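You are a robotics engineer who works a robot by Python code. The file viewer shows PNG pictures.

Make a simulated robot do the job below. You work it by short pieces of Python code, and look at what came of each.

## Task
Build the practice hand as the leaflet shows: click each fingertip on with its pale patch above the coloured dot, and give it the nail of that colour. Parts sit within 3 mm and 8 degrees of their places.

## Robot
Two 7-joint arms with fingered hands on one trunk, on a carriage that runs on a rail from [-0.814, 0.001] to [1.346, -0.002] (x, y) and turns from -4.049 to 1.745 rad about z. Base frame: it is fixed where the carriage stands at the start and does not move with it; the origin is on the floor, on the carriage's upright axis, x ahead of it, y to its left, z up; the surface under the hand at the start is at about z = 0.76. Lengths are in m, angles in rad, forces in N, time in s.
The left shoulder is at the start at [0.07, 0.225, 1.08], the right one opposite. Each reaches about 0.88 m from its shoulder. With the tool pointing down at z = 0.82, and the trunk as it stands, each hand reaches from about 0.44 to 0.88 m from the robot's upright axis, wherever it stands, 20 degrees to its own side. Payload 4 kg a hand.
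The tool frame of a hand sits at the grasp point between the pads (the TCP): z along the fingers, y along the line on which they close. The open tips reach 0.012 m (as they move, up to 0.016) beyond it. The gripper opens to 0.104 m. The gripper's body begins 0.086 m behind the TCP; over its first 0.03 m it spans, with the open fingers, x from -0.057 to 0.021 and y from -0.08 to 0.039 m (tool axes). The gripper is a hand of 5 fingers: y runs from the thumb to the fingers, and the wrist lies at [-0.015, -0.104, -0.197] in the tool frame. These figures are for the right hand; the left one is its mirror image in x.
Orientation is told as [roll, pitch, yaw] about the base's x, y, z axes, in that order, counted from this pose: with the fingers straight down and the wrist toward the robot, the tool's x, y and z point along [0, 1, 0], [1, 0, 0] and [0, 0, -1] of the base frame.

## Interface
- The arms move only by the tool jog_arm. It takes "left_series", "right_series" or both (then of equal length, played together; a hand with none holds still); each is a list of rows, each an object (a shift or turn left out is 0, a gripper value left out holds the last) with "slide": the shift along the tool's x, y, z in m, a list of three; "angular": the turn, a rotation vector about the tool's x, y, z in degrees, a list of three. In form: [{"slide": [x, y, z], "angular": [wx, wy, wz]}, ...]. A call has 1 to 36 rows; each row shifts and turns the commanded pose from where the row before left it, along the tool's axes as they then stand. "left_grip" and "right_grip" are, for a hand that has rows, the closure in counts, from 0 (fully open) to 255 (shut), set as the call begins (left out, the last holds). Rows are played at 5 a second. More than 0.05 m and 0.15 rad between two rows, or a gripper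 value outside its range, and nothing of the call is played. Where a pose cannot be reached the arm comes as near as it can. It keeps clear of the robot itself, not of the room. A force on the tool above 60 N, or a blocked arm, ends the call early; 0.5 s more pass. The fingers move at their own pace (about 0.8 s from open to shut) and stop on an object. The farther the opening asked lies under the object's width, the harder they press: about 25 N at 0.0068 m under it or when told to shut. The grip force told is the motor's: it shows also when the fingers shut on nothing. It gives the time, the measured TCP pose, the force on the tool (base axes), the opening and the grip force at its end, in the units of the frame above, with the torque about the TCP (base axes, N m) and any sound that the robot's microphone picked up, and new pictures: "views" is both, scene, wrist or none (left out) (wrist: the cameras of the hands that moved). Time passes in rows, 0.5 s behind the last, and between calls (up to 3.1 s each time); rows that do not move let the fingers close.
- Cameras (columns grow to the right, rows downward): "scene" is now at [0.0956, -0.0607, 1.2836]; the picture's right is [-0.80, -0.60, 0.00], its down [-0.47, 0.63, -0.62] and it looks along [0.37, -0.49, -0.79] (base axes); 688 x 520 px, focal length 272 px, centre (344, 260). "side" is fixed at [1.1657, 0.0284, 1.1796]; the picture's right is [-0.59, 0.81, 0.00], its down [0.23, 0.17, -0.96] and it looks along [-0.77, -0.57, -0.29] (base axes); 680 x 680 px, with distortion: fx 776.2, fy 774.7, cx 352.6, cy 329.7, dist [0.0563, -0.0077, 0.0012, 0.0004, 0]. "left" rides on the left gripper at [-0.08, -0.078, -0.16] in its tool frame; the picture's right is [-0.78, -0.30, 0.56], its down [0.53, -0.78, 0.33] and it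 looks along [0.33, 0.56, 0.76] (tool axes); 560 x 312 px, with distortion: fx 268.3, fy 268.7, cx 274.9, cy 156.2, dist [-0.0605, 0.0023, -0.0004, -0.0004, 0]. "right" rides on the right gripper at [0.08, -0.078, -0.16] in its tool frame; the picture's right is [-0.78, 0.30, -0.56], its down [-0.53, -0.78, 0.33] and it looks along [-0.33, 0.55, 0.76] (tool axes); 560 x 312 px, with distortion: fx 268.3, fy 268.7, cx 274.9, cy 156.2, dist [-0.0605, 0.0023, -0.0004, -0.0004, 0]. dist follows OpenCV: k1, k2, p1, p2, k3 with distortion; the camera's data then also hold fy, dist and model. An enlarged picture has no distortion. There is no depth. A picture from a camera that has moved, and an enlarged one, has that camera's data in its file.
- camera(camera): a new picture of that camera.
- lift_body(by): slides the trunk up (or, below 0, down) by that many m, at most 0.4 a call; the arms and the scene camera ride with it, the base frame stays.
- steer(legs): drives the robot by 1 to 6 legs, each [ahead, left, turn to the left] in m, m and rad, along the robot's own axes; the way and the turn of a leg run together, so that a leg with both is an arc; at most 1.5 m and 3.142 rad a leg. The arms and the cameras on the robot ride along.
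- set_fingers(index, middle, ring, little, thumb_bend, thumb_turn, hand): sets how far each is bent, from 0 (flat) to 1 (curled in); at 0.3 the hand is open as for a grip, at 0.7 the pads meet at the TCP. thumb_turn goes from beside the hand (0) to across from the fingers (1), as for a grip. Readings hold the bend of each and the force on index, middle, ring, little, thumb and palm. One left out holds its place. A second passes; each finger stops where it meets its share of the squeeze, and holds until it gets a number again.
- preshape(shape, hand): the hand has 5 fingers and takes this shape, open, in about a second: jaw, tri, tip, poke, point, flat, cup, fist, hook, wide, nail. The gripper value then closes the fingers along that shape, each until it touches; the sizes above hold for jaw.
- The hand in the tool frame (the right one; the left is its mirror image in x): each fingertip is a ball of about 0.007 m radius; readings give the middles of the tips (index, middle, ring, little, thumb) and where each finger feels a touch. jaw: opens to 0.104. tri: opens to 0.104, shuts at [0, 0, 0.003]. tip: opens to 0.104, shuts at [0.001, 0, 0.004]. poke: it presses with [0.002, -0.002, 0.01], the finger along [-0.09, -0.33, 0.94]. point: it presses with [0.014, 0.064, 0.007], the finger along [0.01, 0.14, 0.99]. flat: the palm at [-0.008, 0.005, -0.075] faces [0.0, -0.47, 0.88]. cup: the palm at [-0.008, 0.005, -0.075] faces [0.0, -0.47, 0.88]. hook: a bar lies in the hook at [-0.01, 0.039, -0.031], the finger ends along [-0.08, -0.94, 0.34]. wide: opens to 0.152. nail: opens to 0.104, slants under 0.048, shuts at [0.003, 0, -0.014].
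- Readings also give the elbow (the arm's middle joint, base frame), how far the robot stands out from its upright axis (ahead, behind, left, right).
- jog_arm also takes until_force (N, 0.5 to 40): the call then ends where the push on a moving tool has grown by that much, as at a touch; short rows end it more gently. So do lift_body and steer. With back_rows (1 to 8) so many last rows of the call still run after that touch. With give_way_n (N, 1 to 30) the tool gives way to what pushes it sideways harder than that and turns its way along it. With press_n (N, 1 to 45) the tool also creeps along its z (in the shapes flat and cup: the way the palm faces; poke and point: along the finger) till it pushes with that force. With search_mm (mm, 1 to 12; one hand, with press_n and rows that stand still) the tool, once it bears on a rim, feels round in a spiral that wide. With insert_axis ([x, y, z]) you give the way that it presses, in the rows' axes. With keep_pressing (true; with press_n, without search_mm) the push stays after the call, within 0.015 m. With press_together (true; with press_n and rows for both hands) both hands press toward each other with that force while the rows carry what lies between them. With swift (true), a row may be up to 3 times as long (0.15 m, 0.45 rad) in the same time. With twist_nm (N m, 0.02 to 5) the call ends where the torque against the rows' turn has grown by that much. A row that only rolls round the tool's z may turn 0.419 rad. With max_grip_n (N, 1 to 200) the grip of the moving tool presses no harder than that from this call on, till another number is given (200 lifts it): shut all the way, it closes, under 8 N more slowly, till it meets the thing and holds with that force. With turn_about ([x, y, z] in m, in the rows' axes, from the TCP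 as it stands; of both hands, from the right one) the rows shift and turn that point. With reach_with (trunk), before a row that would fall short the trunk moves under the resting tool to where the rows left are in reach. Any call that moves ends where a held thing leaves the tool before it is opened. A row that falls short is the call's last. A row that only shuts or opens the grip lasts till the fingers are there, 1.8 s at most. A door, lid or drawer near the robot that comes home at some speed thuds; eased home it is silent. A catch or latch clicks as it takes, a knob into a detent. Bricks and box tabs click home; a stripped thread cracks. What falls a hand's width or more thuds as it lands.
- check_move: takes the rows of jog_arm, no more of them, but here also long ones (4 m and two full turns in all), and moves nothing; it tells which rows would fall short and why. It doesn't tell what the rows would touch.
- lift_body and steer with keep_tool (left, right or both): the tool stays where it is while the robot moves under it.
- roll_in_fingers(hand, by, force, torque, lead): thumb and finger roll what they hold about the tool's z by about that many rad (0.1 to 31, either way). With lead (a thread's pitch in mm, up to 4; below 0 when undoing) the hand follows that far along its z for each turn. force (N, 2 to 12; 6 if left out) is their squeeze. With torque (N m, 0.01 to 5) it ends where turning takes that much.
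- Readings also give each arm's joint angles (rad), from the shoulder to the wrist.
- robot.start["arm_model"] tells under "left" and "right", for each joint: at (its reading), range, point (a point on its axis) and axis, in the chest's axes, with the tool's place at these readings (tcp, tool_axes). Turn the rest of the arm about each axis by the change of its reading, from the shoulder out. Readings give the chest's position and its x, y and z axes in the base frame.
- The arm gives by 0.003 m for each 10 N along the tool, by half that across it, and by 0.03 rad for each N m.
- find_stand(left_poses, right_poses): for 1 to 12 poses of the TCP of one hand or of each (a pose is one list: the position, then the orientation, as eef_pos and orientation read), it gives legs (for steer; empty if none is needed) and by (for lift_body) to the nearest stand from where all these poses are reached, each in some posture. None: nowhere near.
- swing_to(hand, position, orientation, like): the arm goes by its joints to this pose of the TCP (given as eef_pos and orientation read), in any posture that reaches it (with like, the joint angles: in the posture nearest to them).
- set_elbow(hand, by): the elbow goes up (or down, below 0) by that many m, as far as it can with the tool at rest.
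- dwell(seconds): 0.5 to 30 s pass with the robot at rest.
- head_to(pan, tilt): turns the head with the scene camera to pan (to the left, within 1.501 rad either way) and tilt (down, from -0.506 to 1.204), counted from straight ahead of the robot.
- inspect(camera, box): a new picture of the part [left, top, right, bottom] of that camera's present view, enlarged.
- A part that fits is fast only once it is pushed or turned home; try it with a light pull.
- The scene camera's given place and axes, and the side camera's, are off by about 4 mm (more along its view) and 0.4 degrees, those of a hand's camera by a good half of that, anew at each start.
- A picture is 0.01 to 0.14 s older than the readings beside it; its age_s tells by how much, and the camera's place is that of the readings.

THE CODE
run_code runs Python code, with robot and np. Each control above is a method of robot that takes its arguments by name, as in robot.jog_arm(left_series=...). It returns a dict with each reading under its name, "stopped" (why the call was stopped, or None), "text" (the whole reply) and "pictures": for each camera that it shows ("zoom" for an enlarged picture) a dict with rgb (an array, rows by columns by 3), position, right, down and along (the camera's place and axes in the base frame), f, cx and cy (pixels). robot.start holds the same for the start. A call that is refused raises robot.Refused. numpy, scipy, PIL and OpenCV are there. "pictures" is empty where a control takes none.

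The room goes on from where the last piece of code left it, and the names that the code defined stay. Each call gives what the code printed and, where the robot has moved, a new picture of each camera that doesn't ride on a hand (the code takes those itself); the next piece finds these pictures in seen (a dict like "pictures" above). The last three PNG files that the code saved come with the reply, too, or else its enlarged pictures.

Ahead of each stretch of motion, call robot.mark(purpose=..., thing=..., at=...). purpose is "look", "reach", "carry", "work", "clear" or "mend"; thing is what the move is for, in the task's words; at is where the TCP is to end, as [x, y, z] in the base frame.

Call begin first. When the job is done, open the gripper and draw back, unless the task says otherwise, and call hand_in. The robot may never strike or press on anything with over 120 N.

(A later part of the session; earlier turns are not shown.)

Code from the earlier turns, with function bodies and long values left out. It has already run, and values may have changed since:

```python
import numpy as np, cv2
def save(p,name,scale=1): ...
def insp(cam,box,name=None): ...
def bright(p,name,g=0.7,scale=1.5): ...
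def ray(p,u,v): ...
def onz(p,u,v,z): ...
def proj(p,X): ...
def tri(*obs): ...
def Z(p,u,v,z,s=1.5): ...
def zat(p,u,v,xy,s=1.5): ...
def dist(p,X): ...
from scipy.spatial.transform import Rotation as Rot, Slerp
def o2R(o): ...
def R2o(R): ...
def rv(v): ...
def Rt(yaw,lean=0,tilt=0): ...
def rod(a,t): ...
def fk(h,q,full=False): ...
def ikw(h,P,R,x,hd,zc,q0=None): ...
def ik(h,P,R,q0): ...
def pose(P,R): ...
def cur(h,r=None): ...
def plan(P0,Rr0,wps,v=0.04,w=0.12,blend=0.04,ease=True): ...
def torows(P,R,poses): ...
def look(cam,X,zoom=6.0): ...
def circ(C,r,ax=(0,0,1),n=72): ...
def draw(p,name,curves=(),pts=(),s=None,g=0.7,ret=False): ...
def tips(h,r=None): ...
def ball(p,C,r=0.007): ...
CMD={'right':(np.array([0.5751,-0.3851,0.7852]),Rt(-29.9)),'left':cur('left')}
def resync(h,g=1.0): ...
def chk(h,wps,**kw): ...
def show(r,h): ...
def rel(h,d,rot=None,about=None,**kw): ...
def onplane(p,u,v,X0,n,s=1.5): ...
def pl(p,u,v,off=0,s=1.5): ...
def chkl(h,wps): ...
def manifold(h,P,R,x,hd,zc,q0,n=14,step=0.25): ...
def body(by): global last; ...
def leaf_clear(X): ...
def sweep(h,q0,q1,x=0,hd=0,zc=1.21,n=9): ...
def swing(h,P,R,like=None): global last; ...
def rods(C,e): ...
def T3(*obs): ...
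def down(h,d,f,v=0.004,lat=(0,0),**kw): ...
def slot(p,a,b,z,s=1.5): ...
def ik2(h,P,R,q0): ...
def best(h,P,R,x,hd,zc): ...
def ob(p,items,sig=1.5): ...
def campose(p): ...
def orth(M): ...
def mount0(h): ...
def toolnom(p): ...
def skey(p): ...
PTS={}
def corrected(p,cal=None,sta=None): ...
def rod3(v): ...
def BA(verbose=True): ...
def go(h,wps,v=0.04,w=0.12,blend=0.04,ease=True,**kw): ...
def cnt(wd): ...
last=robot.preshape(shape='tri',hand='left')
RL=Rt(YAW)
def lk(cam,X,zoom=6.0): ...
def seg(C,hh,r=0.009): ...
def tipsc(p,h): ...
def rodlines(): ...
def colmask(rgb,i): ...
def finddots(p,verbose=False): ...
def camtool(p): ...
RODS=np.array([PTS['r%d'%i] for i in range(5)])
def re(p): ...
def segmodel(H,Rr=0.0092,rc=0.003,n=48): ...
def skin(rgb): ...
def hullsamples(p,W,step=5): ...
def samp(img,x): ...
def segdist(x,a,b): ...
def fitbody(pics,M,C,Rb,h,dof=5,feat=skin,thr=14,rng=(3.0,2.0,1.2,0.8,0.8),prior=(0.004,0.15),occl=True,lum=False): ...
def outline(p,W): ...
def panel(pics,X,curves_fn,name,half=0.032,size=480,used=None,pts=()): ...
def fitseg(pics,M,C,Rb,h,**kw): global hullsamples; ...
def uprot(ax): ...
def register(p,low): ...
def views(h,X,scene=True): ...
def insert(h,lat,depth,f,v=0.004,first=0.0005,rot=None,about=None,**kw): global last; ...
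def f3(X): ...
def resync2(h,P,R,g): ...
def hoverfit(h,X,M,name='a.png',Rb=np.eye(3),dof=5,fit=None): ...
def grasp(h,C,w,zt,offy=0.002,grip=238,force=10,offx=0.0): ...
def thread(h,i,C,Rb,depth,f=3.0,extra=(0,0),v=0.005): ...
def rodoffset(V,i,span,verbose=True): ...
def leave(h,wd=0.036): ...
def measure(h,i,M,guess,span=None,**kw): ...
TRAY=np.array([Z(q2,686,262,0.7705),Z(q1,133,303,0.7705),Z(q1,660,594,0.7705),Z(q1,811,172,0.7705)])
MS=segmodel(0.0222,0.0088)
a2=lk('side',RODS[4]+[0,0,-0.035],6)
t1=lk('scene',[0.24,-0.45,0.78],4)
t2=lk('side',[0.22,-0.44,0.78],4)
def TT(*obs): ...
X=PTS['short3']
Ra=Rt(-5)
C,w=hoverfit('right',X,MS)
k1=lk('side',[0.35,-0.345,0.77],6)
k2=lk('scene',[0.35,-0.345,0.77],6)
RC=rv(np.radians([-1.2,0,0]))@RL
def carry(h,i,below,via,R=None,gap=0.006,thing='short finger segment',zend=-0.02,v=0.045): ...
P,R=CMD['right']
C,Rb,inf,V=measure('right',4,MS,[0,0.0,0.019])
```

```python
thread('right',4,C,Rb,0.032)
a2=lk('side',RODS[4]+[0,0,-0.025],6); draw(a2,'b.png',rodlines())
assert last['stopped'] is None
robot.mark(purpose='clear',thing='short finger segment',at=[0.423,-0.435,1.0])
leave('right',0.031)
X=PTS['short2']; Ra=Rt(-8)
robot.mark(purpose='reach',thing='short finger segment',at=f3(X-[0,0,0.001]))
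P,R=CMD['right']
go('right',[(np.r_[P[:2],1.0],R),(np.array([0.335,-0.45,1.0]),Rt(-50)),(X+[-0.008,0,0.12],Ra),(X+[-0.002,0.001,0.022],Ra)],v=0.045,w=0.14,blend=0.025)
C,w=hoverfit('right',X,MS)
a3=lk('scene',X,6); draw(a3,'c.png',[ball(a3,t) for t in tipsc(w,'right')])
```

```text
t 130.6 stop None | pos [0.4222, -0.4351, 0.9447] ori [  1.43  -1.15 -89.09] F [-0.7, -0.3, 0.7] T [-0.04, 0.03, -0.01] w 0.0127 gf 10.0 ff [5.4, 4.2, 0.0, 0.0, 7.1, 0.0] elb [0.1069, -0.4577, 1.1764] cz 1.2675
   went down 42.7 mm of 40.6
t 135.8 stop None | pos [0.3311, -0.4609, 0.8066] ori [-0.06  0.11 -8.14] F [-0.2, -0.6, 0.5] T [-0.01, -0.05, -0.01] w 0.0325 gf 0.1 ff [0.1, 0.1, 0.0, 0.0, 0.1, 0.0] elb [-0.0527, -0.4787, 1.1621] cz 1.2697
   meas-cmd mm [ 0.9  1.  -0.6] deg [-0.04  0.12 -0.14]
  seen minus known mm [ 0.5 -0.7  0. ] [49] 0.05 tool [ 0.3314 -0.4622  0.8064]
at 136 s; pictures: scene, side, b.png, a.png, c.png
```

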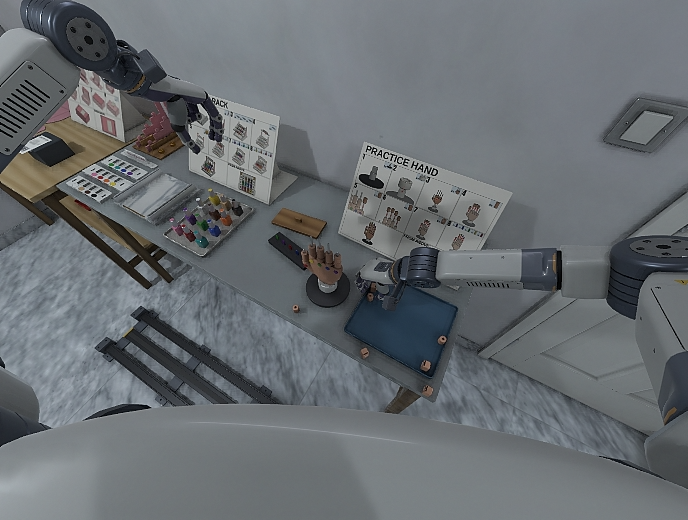

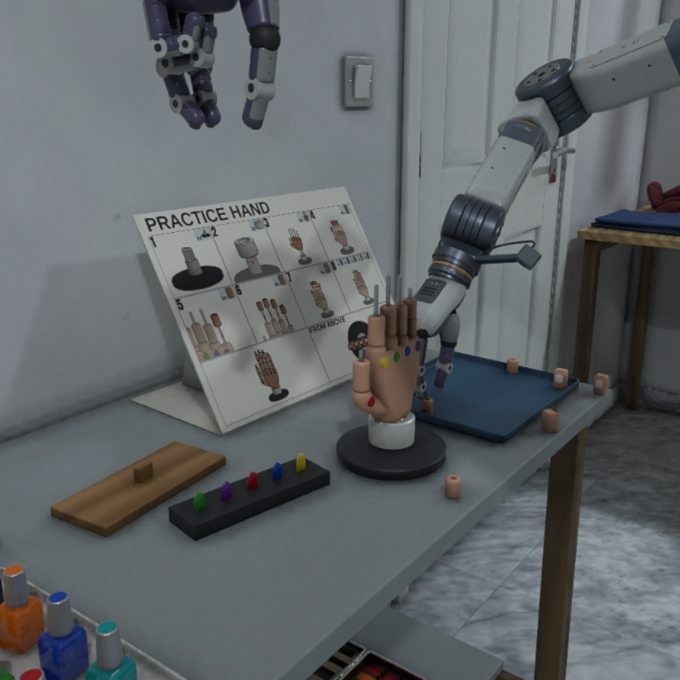

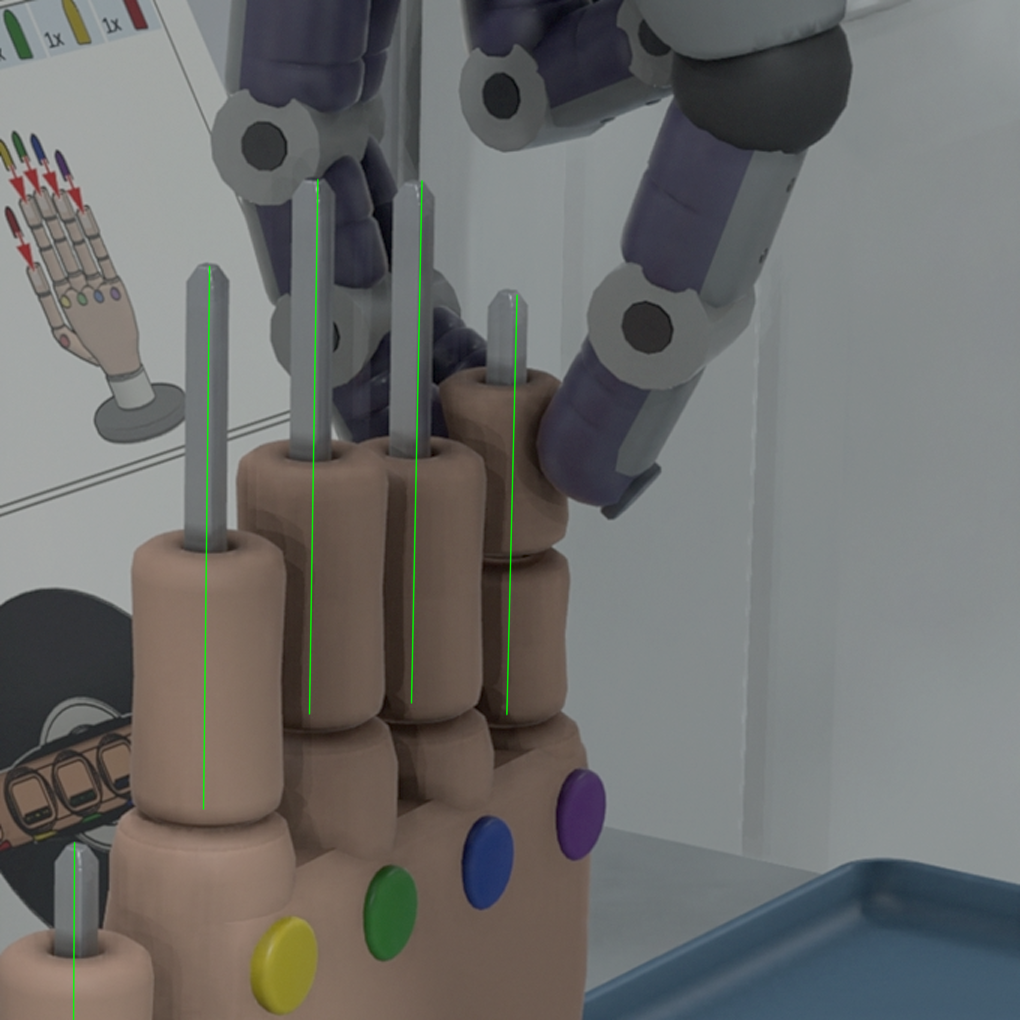

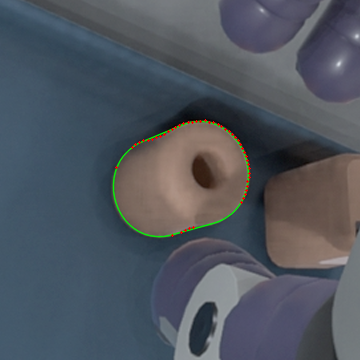

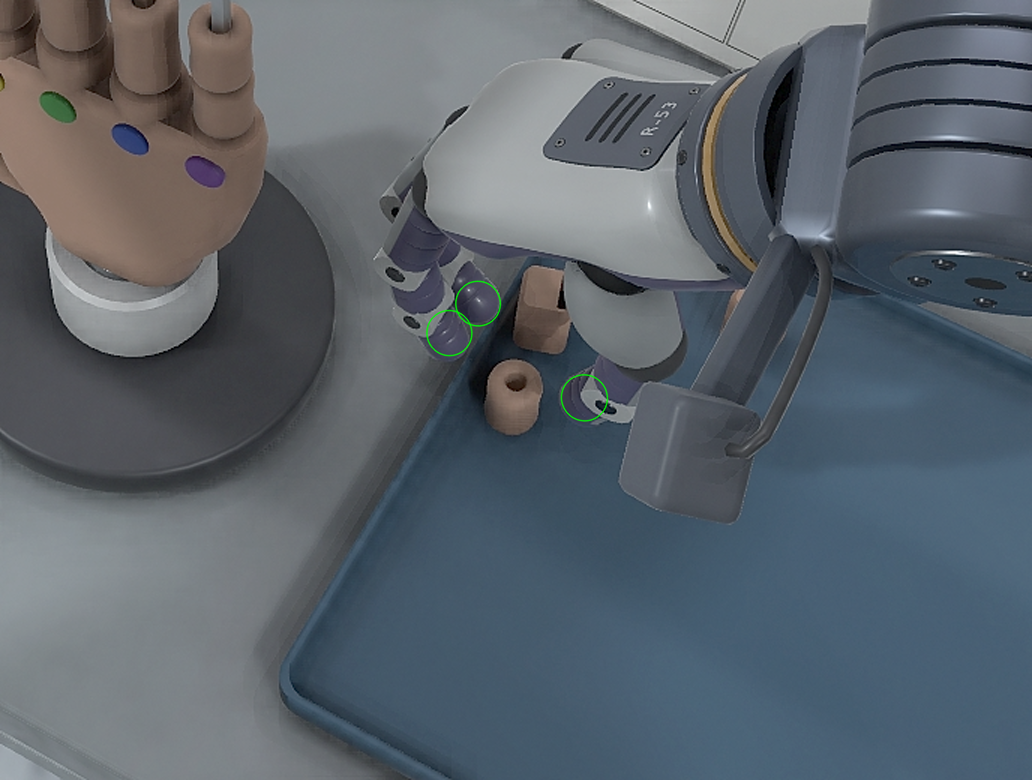

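```python
def grasp(h,C,w,zt,offy=0.002,grip=238,force=10,offx=0.0,dyaw=0,close=True):
    Pt,Rt_=w['tool']; resync2(h,Pt,Rt_,0.6); Q=rv([0,0,np.radians(dyaw)]); R=Q@CMD[h][1]; Rn=Q@Rt_
    tgt=np.r_[C[:2],zt]-Rn[:,1]*offy*np.array([1,1,0])-Rn[:,0]*offx*np.array([1,1,0]); d=tgt-Pt
    P=CMD[h][0]; go(h,[(P+d*[1,1,0.35],R),(P+d,R)],v=0.012,w=0.1,blend=0.004,gain=0,quiet=close)
    if close: go(h,[],grip=grip,still=1,max_grip_n=force); print('  touch',last.get(h+'_touch'))
grasp('right',C,w,0.7842,grip=241,dyaw=9)
w2=lk('right',X-[0,0,0.005],3.5); draw(w2,'b.png')
a3=lk('scene',X,6); draw(a3,'c.png',[ball(a3,t) for t in tipsc(w2,'right')])
```

```text
t 138.6 stop None | pos [0.3307, -0.4633, 0.7842] ori [ 0.   -0.06  1.03] F [0.82, -0.15, 2.29] T [0.0, -0.05, 0.0] w 0.0152 gf 8.5 ff [6.1, 1.3, 0.0, 0.0, 5.6, 0.0] elb [-0.0222, -0.484, 1.1825] cz 1.2697
   meas-cmd mm [ 0.3  0.  -0.3] deg [ 0.08 -0.1   0.11]
  touch [[0.0081, 0.0111, 0.0058], [-0.004, 0.009, 0.0019], None, None, [0.0015, -0.0061, 0.0015]]
at 139 s; pictures: scene, side, b.png, c.png
```

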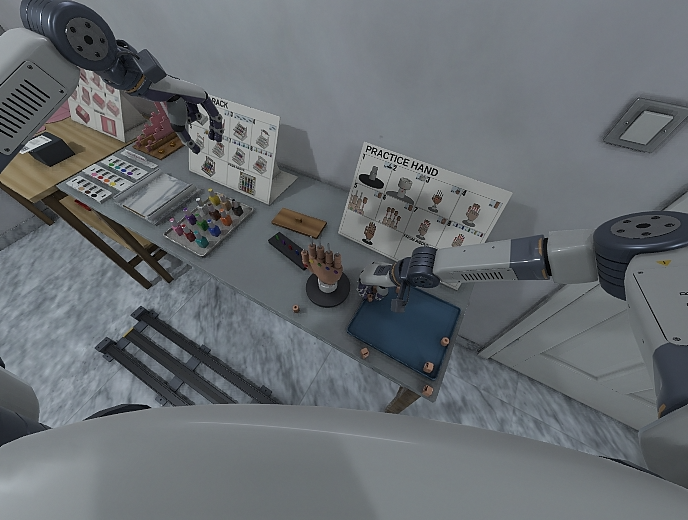

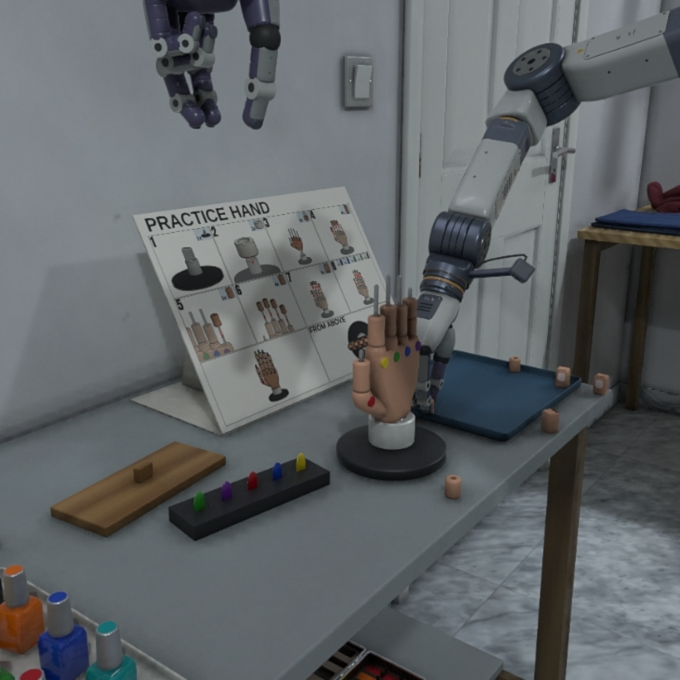

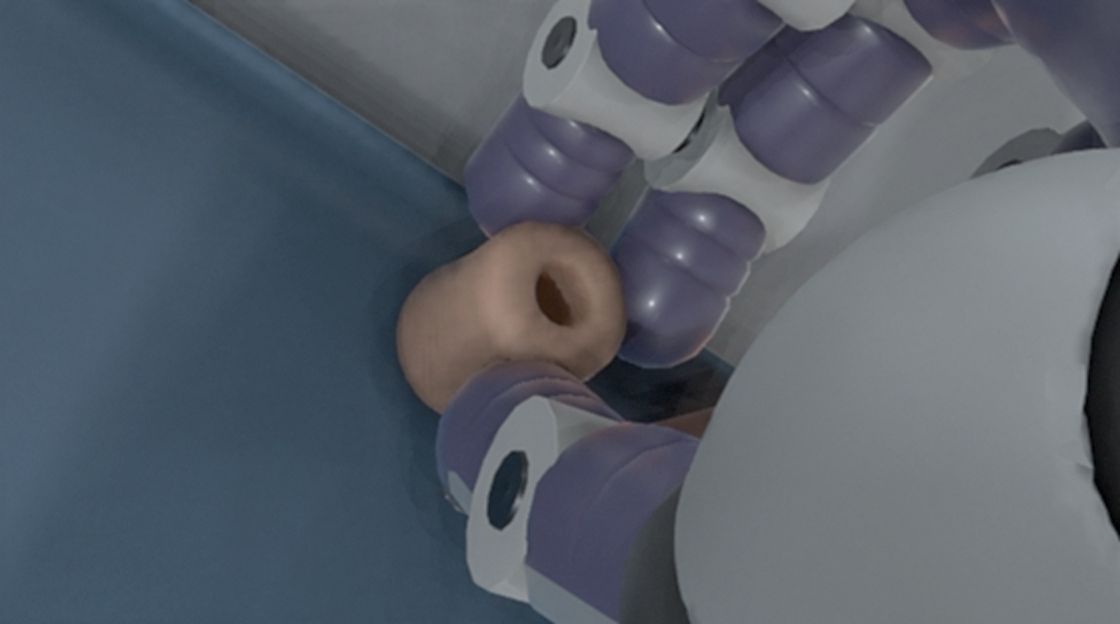

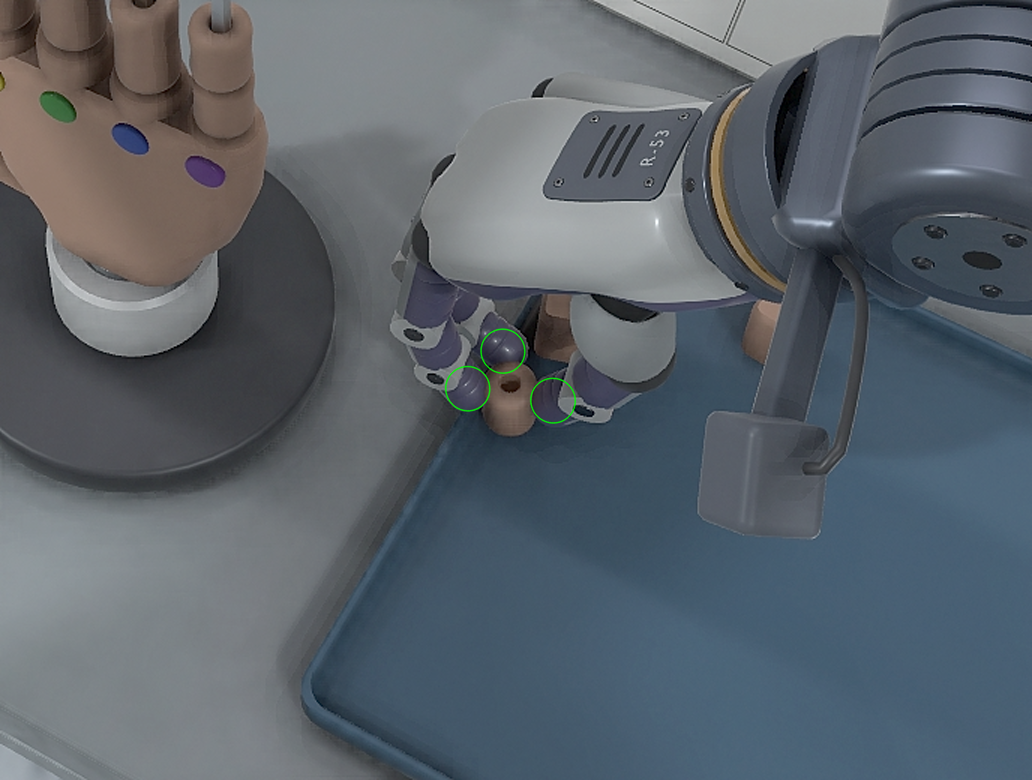

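```python
robot.mark(purpose='carry',thing='short finger segment',at=f3(RODS[3]+[0,0,-0.014]))
rel('right',[0,0,0.03],v=0.01)
print(last['right_fingertips'],last.get('right_touch'))
Pt,_=cur('right')
w2=lk('right',Pt-[0,0,0.01],3.5); a3=lk('scene',Pt,6); a4=lk('side',Pt,6)
C,Rb,inf=fitseg([w2,a4,a3],MS,w2['tool'][0]+w2['tool'][1]@[0,0.002,0.021],np.eye(3),'right')
print(w2['tool'][1].T@(C-w2['tool'][0]),np.degrees(Rot.from_matrix(Rb).as_rotvec()),inf['n'],inf['med'])
panel([w2,a4,a3],C+[0,0,0.008],lambda p:[outline(p,C+MS@Rb.T)],'a.png',used=inf['used'])
```

```text
t 140.1 stop None | pos [0.331, -0.4637, 0.8136] ori [0.   0.06 1.03] F [1.1, -0.2, -0.3] T [0.0, -0.01, 0.0] w 0.013 gf 6.9 ff [5.0, 1.6, 0.1, 0.0, 5.0, 0.0] elb [-0.0301, -0.4893, 1.2014] cz 1.2697
   meas-cmd mm [ 0.6 -0.4 -0.9] deg [0.07 0.02 0.11]
[[0.0081, 0.0148, 0.0045], [-0.0088, 0.0112, 0.0029], [-0.0246, -0.0039, -0.065], [-0.0367, -0.0056, -0.0699], [0.0002, -0.0112, 0.0021]] [[0.0062, 0.0099, 0.0043], [-0.0037, 0.0086, 0.0028], None, None, [0.0031, -0.0056, 0.002]]
[0.003  0.0017 0.0201] [-1.5875  1.2637  0.0401] [28, 0, 20] 0.07912460539360837
at 140 s; pictures: scene, side, a.png
```

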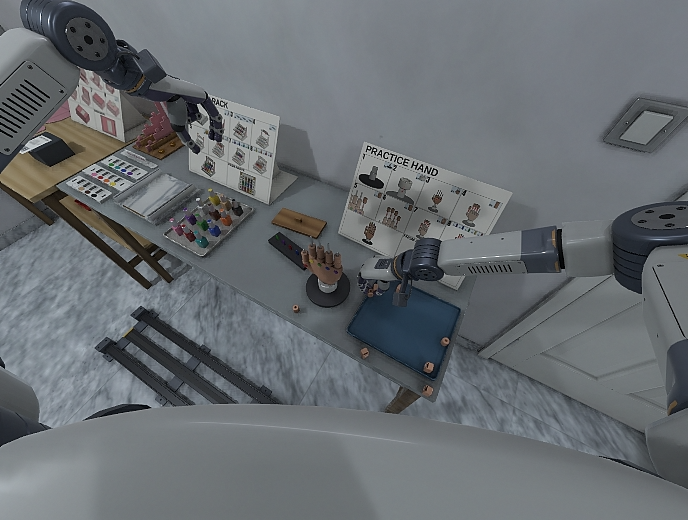

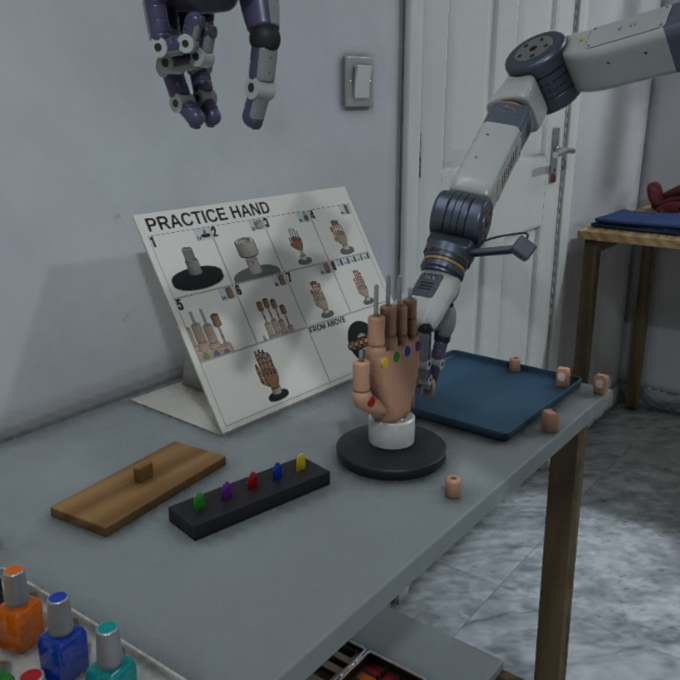

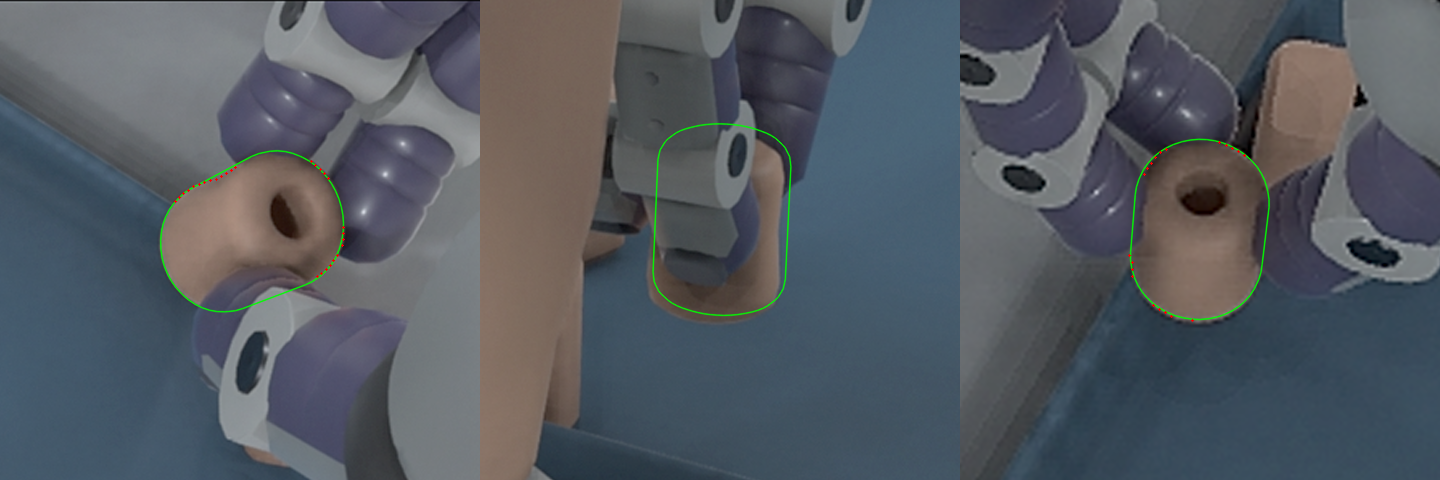

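```python
def carry(h,i,foot,via,R=None,gap=0.006,thing='short finger segment',zend=-0.02,v=0.045,mark=True):
    R=RC if R is None else R; T=RODS[i]+[0,0,gap]-R@np.array(foot)
    if mark: robot.mark(purpose='carry',thing=thing,at=f3(RODS[i]+[0,0,zend]))
    go(h,via+[(T+[0,0,0.02],R),(T,R)],v=v,w=0.14,blend=0.04)
P,R=CMD['right']
carry('right',3,[0.003,0.0017,0.0205],[(P+[-0.003,0,0.11],R),(np.array([0.36,-0.45,1.03]),Rt(-60))],R=RL,zend=-0.014,v=0.04)
C,Rb,inf,V=measure('right',3,MS,[0.003,0.0017,0.0205])
```

```text
t 144.0 stop None | pos [0.4423, -0.4339, 1.0044] ori [  0.17   0.11 -88.29] F [0.1, 1.2, -1.0] T [0.01, 0.0, 0.01] w 0.0125 gf 6.9 ff [5.1, 1.1, 0.0, 0.1, 5.1, 0.1] elb [0.1336, -0.4599, 1.247] cz 1.2671
   meas-cmd mm [-0.6  0.1 -1.1] deg [ 0.12 -0.17  0.56]
  reg right [1, 2] [ 0.5 -0.4 -0.1 -0.2 -0.3 -0.4] res 0.15
  reg scene [0, 1, 2, 3, 4] [ 0.4  0.4 -0.6  0.8 -1.9 -3.8] res 0.36
  foot-rod mm [-0.16  0.14  4.22] rot deg [3.1 2.5 0. ] [55, 71, 39] 0.08 in tool [ 2.9  0.9 20.7] sd [ 0.2  0.2  0.1 14.6 12.9  0. ]
   rod 3 right off mm -0.34 q 5.9
   rod 3 side off mm -0.54 q 12.8
   rod 3 scene off mm -0.02 q 13.5
  rod shift mm [ 0.2 -0.4  0. ]
at 144 s; pictures: scene, side, a.png
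```

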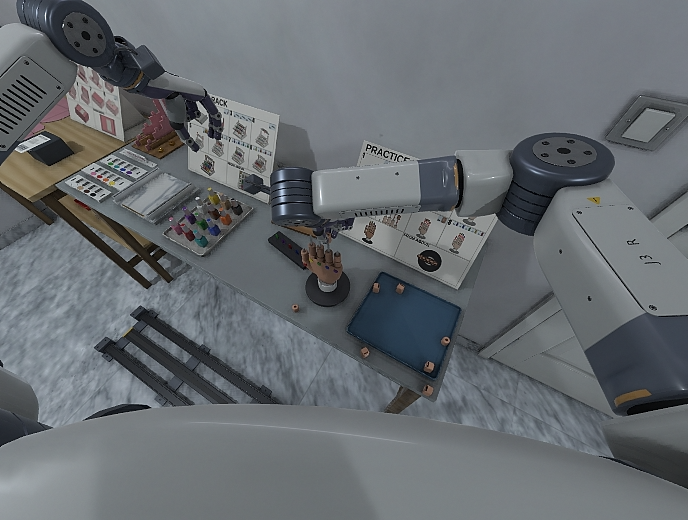

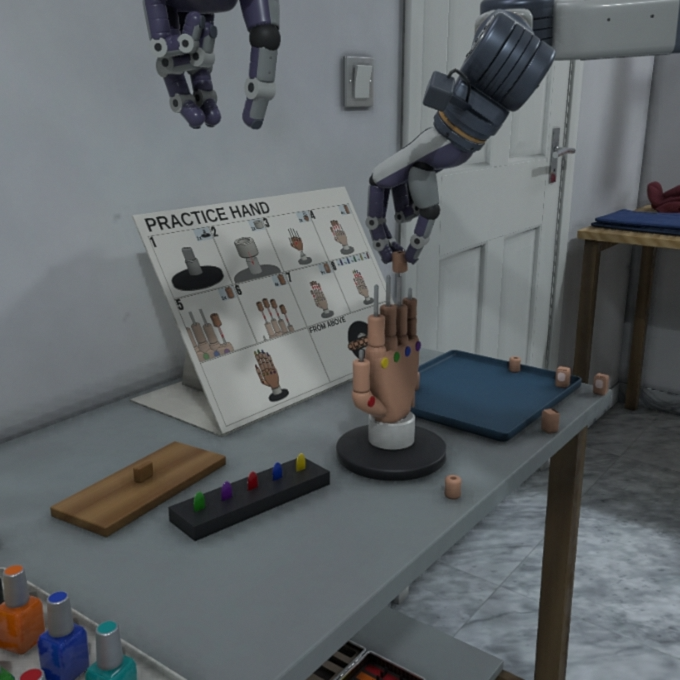

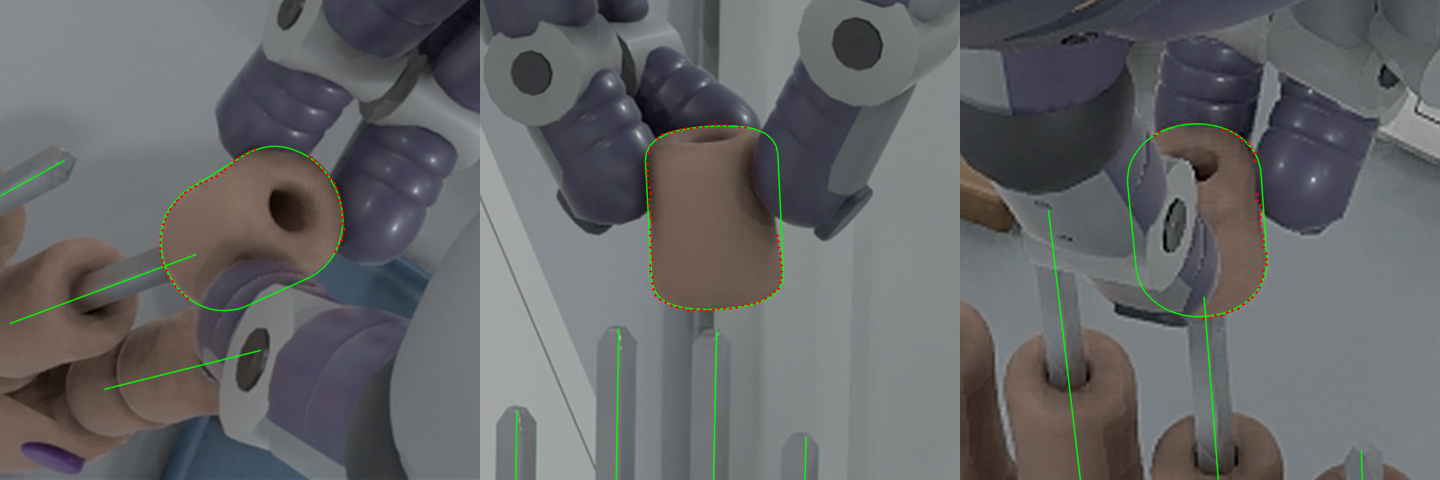

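```python
thread('right',3,C,Rb,0.032)
a2=lk('side',RODS[3]+[0,0,-0.025],6); draw(a2,'b.png',rodlines())
assert last['stopped'] is None
robot.mark(purpose='clear',thing='short finger segment',at=[0.445,-0.435,1.01])
leave('right',0.033)
X=PTS['short4']; Ra=Rt(-80)
robot.mark(purpose='reach',thing='short finger segment',at=f3(X-[0,0,0.003]))
P,R=CMD['right']
go('right',[(np.r_[P[:2],1.018],RL),(np.array([0.49,-0.335,1.015]),Ra),(X+[0,0.002,0.022],Ra)],v=0.045,w=0.14,blend=0.025)
print(last['right_joint angles'])
C,w=hoverfit('right',X,MS)
```

```text
t 146.4 stop None | pos [0.4411, -0.4337, 0.9686] ori [  2.52  -2.75 -88.69] F [1.2, -0.1, -0.3] T [0.0, -0.01, 0.01] w 0.011 gf 7.3 ff [5.2, 0.9, 0.1, 0.1, 5.2, 0.0] elb [0.1343, -0.457, 1.2279] cz 1.27
   went down 35.8 mm of 36.2
t 150.2 stop None | pos [0.4987, -0.3283, 0.8033] ori [  0.11  -0.11 -80.39] F [0.0, 0.4, 0.4] T [0.0, -0.02, 0.05] w 0.0316 gf 0.1 ff [0.0, 0.0, 0.1, 0.1, 0.0, 0.0] elb [0.1657, -0.3359, 1.0442] cz 1.2695
   meas-cmd mm [ 0.8 -0.6  0.2] deg [-0.09 -0.13 -0.39]
[0.824, -0.223, -1.635, 1.262, 0.211, -1.623, 1.817]
  seen minus known mm [-0.  -1.7  0. ] [91] 0.04 tool [ 0.4981 -0.3289  0.8028]
at 150 s; pictures: scene, side, b.png, a.png
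```

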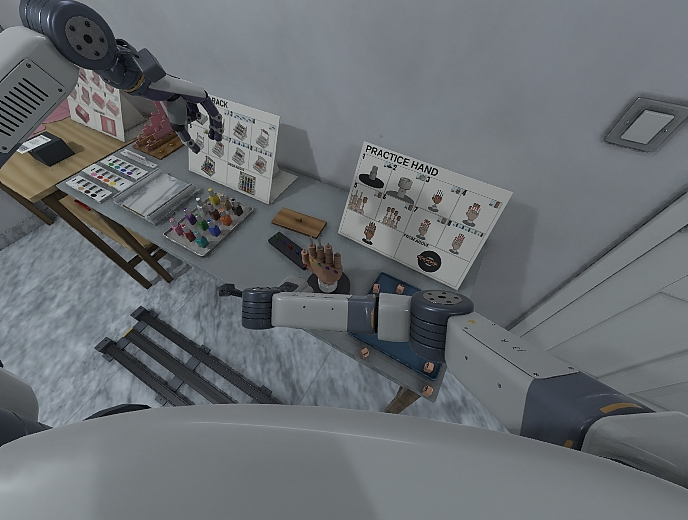

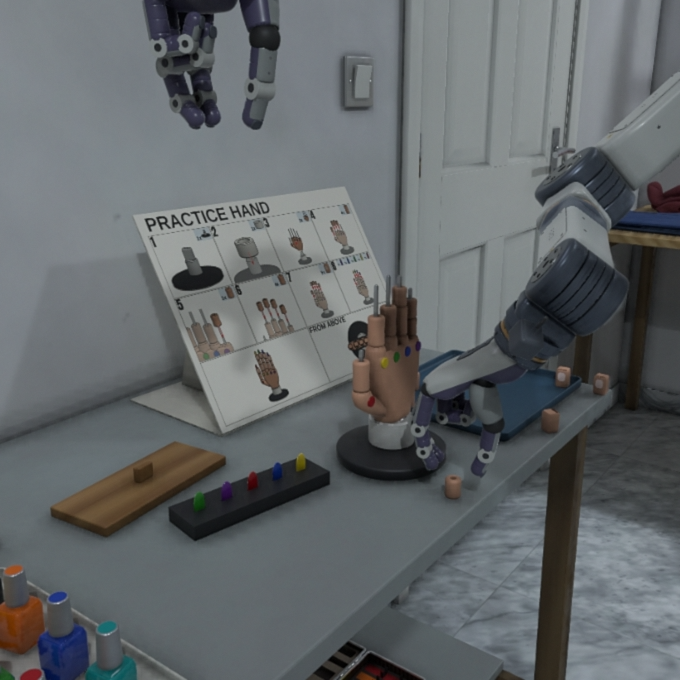

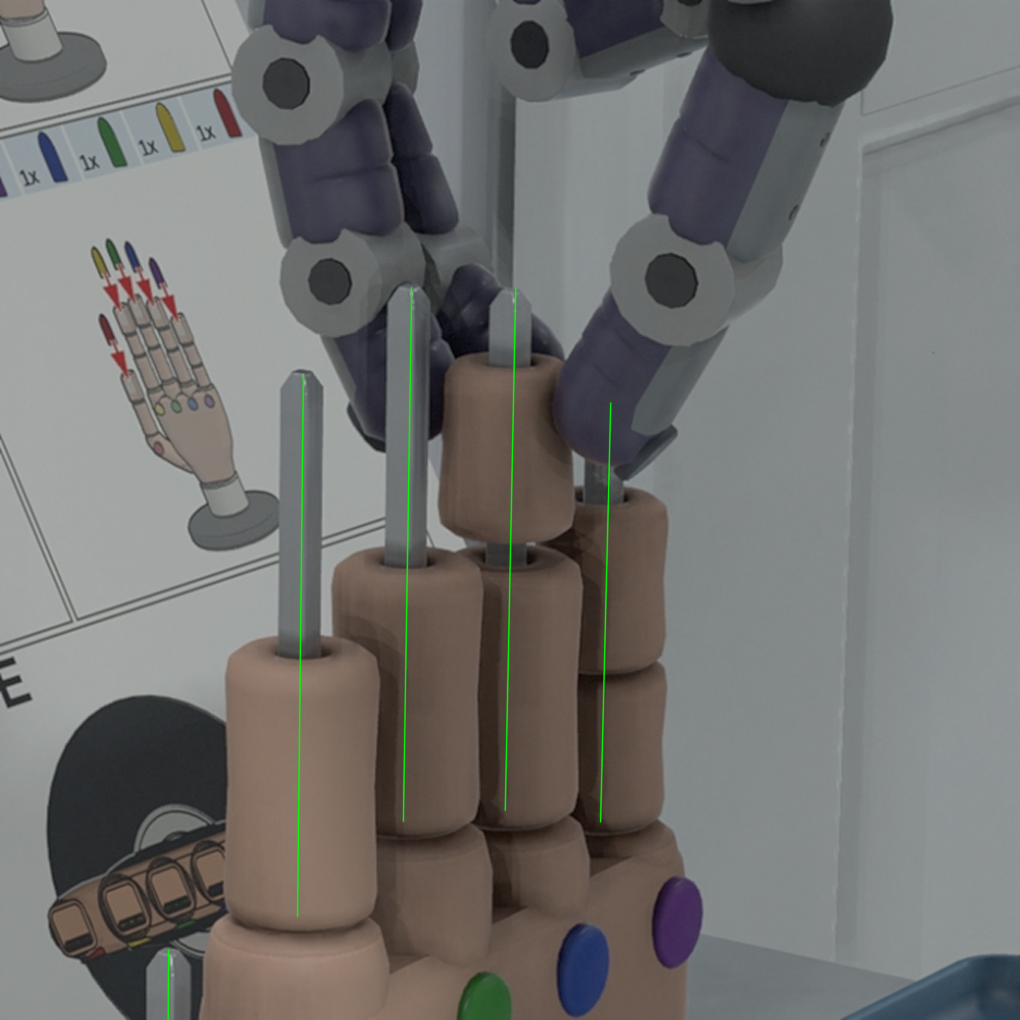

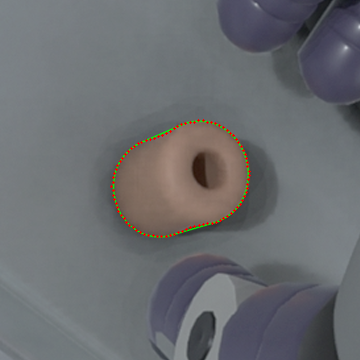

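```python
grasp('right',C,w,X[2]-0.0025,grip=241)
P,R=CMD['right']
carry('right',1,[0,0.0015,0.0195],[(np.array([0.497,-0.335,1.025]),RC)],zend=-0.014)
print(last['right_joint angles'])
C,Rb,inf,V=measure('right',1,MS,[0.0,0.0015,0.0195])
```

```text
t 152.7 stop None | pos [0.4969, -0.3285, 0.7793] ori [  0.06  -0.06 -80.04] F [0.11, 0.02, -0.23] T [-0.02, -0.02, -0.01] w 0.0111 gf 8.8 ff [3.5, 3.2, 0.0, 0.0, 7.5, 0.0] elb [0.1636, -0.3199, 1.0312] cz 1.269
   meas-cmd mm [-0.6  0.4  0.6] deg [0.01 0.03 0.26]
  touch [[0.0047, 0.008, 0.004], [-0.0063, 0.008, 0.0027], None, None, [0.0, -0.0061, 0.0032]]
t 155.2 stop None | pos [0.4939, -0.4331, 1.0035] ori [ -0.11  -1.09 -88.75] F [0.4, -0.8, -0.4] T [-0.02, 0.02, 0.02] w 0.01 gf 6.6 ff [3.0, 3.8, 0.1, 0.0, 5.5, 0.0] elb [0.1758, -0.4326, 1.2161] cz 1.2702
   meas-cmd mm [ 0.1 -0.1  0.7] deg [0.11 0.09 0.1 ]
[1.412, -0.127, -1.613, 1.419, 0.792, -1.768, 1.902]
  reg right [0, 1, 2] [ 0.3  0.1 -0.5 -1.  -0.3 -1.1] res 0.47
  reg scene [0, 2, 3, 4] [ 0.3  0.3 -0.4  0.4 -1.  -2.1] res 0.33
  foot-rod mm [-0.76  0.    7.92] rot deg [-0.5  2.9  0. ] [55, 51, 24] 0.07 in tool [-0.8  0.6 17.9] sd [ 0.2  0.2  0.1 17.1 13.3  0. ]
   rod 1 right off mm -0.15 q 9.4
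   rod 1 side off mm -0.08 q 40.9
   rod 1 scene off mm -0.59 q 6.5
  rod shift mm [0.47 0.25 0.  ]
at 155 s; pictures: scene, side, a.png
```

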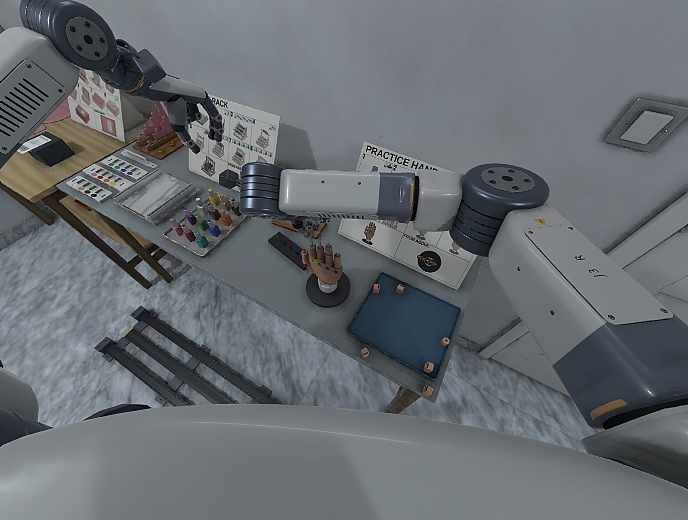

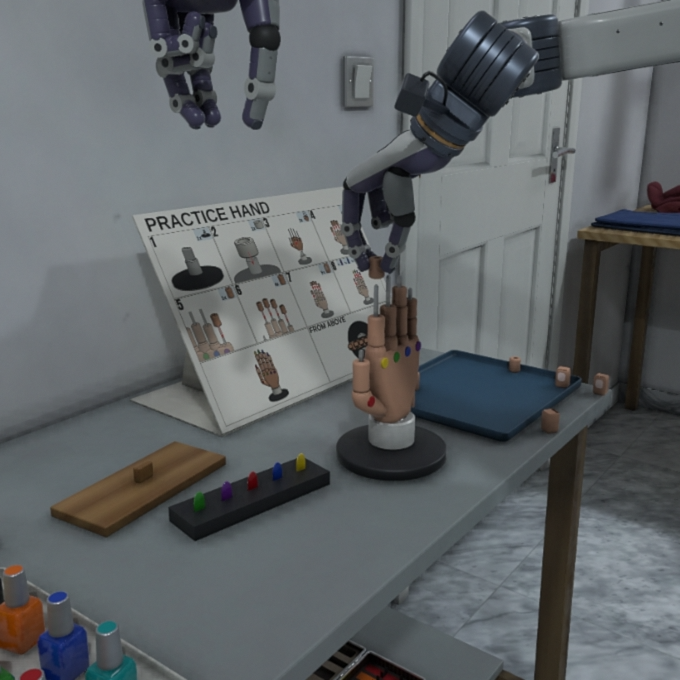

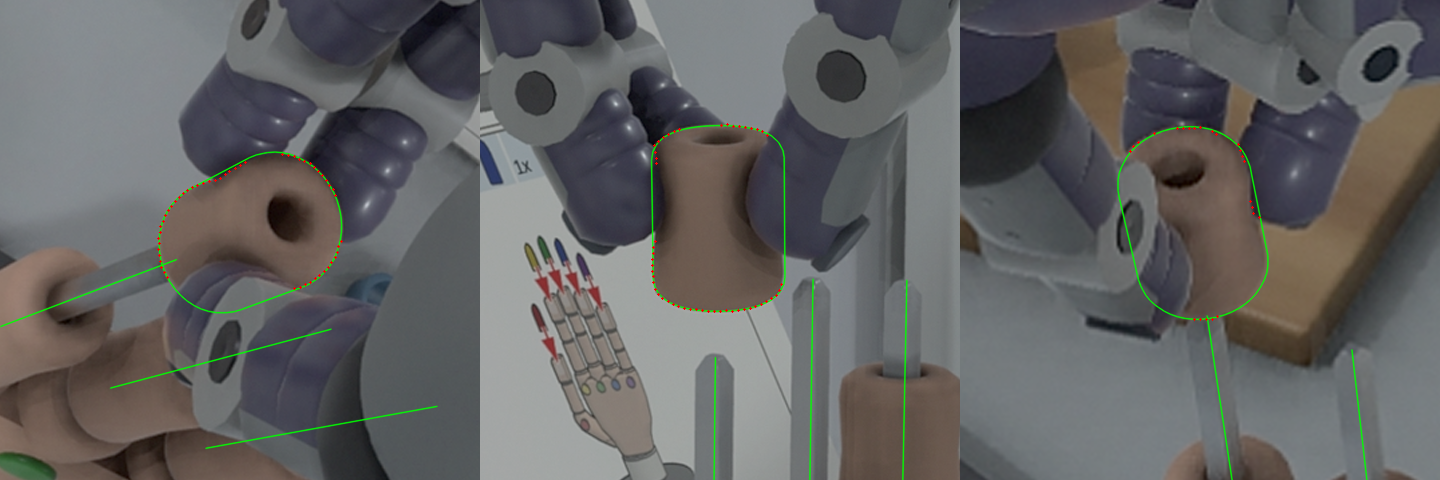

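```python
thread('right',1,C,Rb,0.032)
a2=lk('side',RODS[1]+[0,0,-0.025],6); draw(a2,'b.png',rodlines())
t1=lk('scene',[0.11,-0.39,0.78],6); draw(t1,'a.png',[],[PTS[n] for n in('short5','sl4a','sl4b','sl5a','sl5b')])
t2=lk('side',[0.11,-0.39,0.78],6); draw(t2,'c.png',[],[PTS[n] for n in('short5','sl4a','sl4b','sl5a','sl5b')])
```

```text
t 157.5 stop None | pos [0.4944, -0.4313, 0.9644] ori [  2.92  -0.57 -89.04] F [0.4, -0.7, 0.1] T [-0.03, -0.02, 0.01] w 0.01 gf 7.2 ff [3.3, 4.2, 0.1, 0.0, 5.4, 0.0] elb [0.1672, -0.43, 1.1869] cz 1.2702
   went down 39.1 mm of 39.9
at 158 s; pictures: scene, side, b.png, a.png, c.png
```

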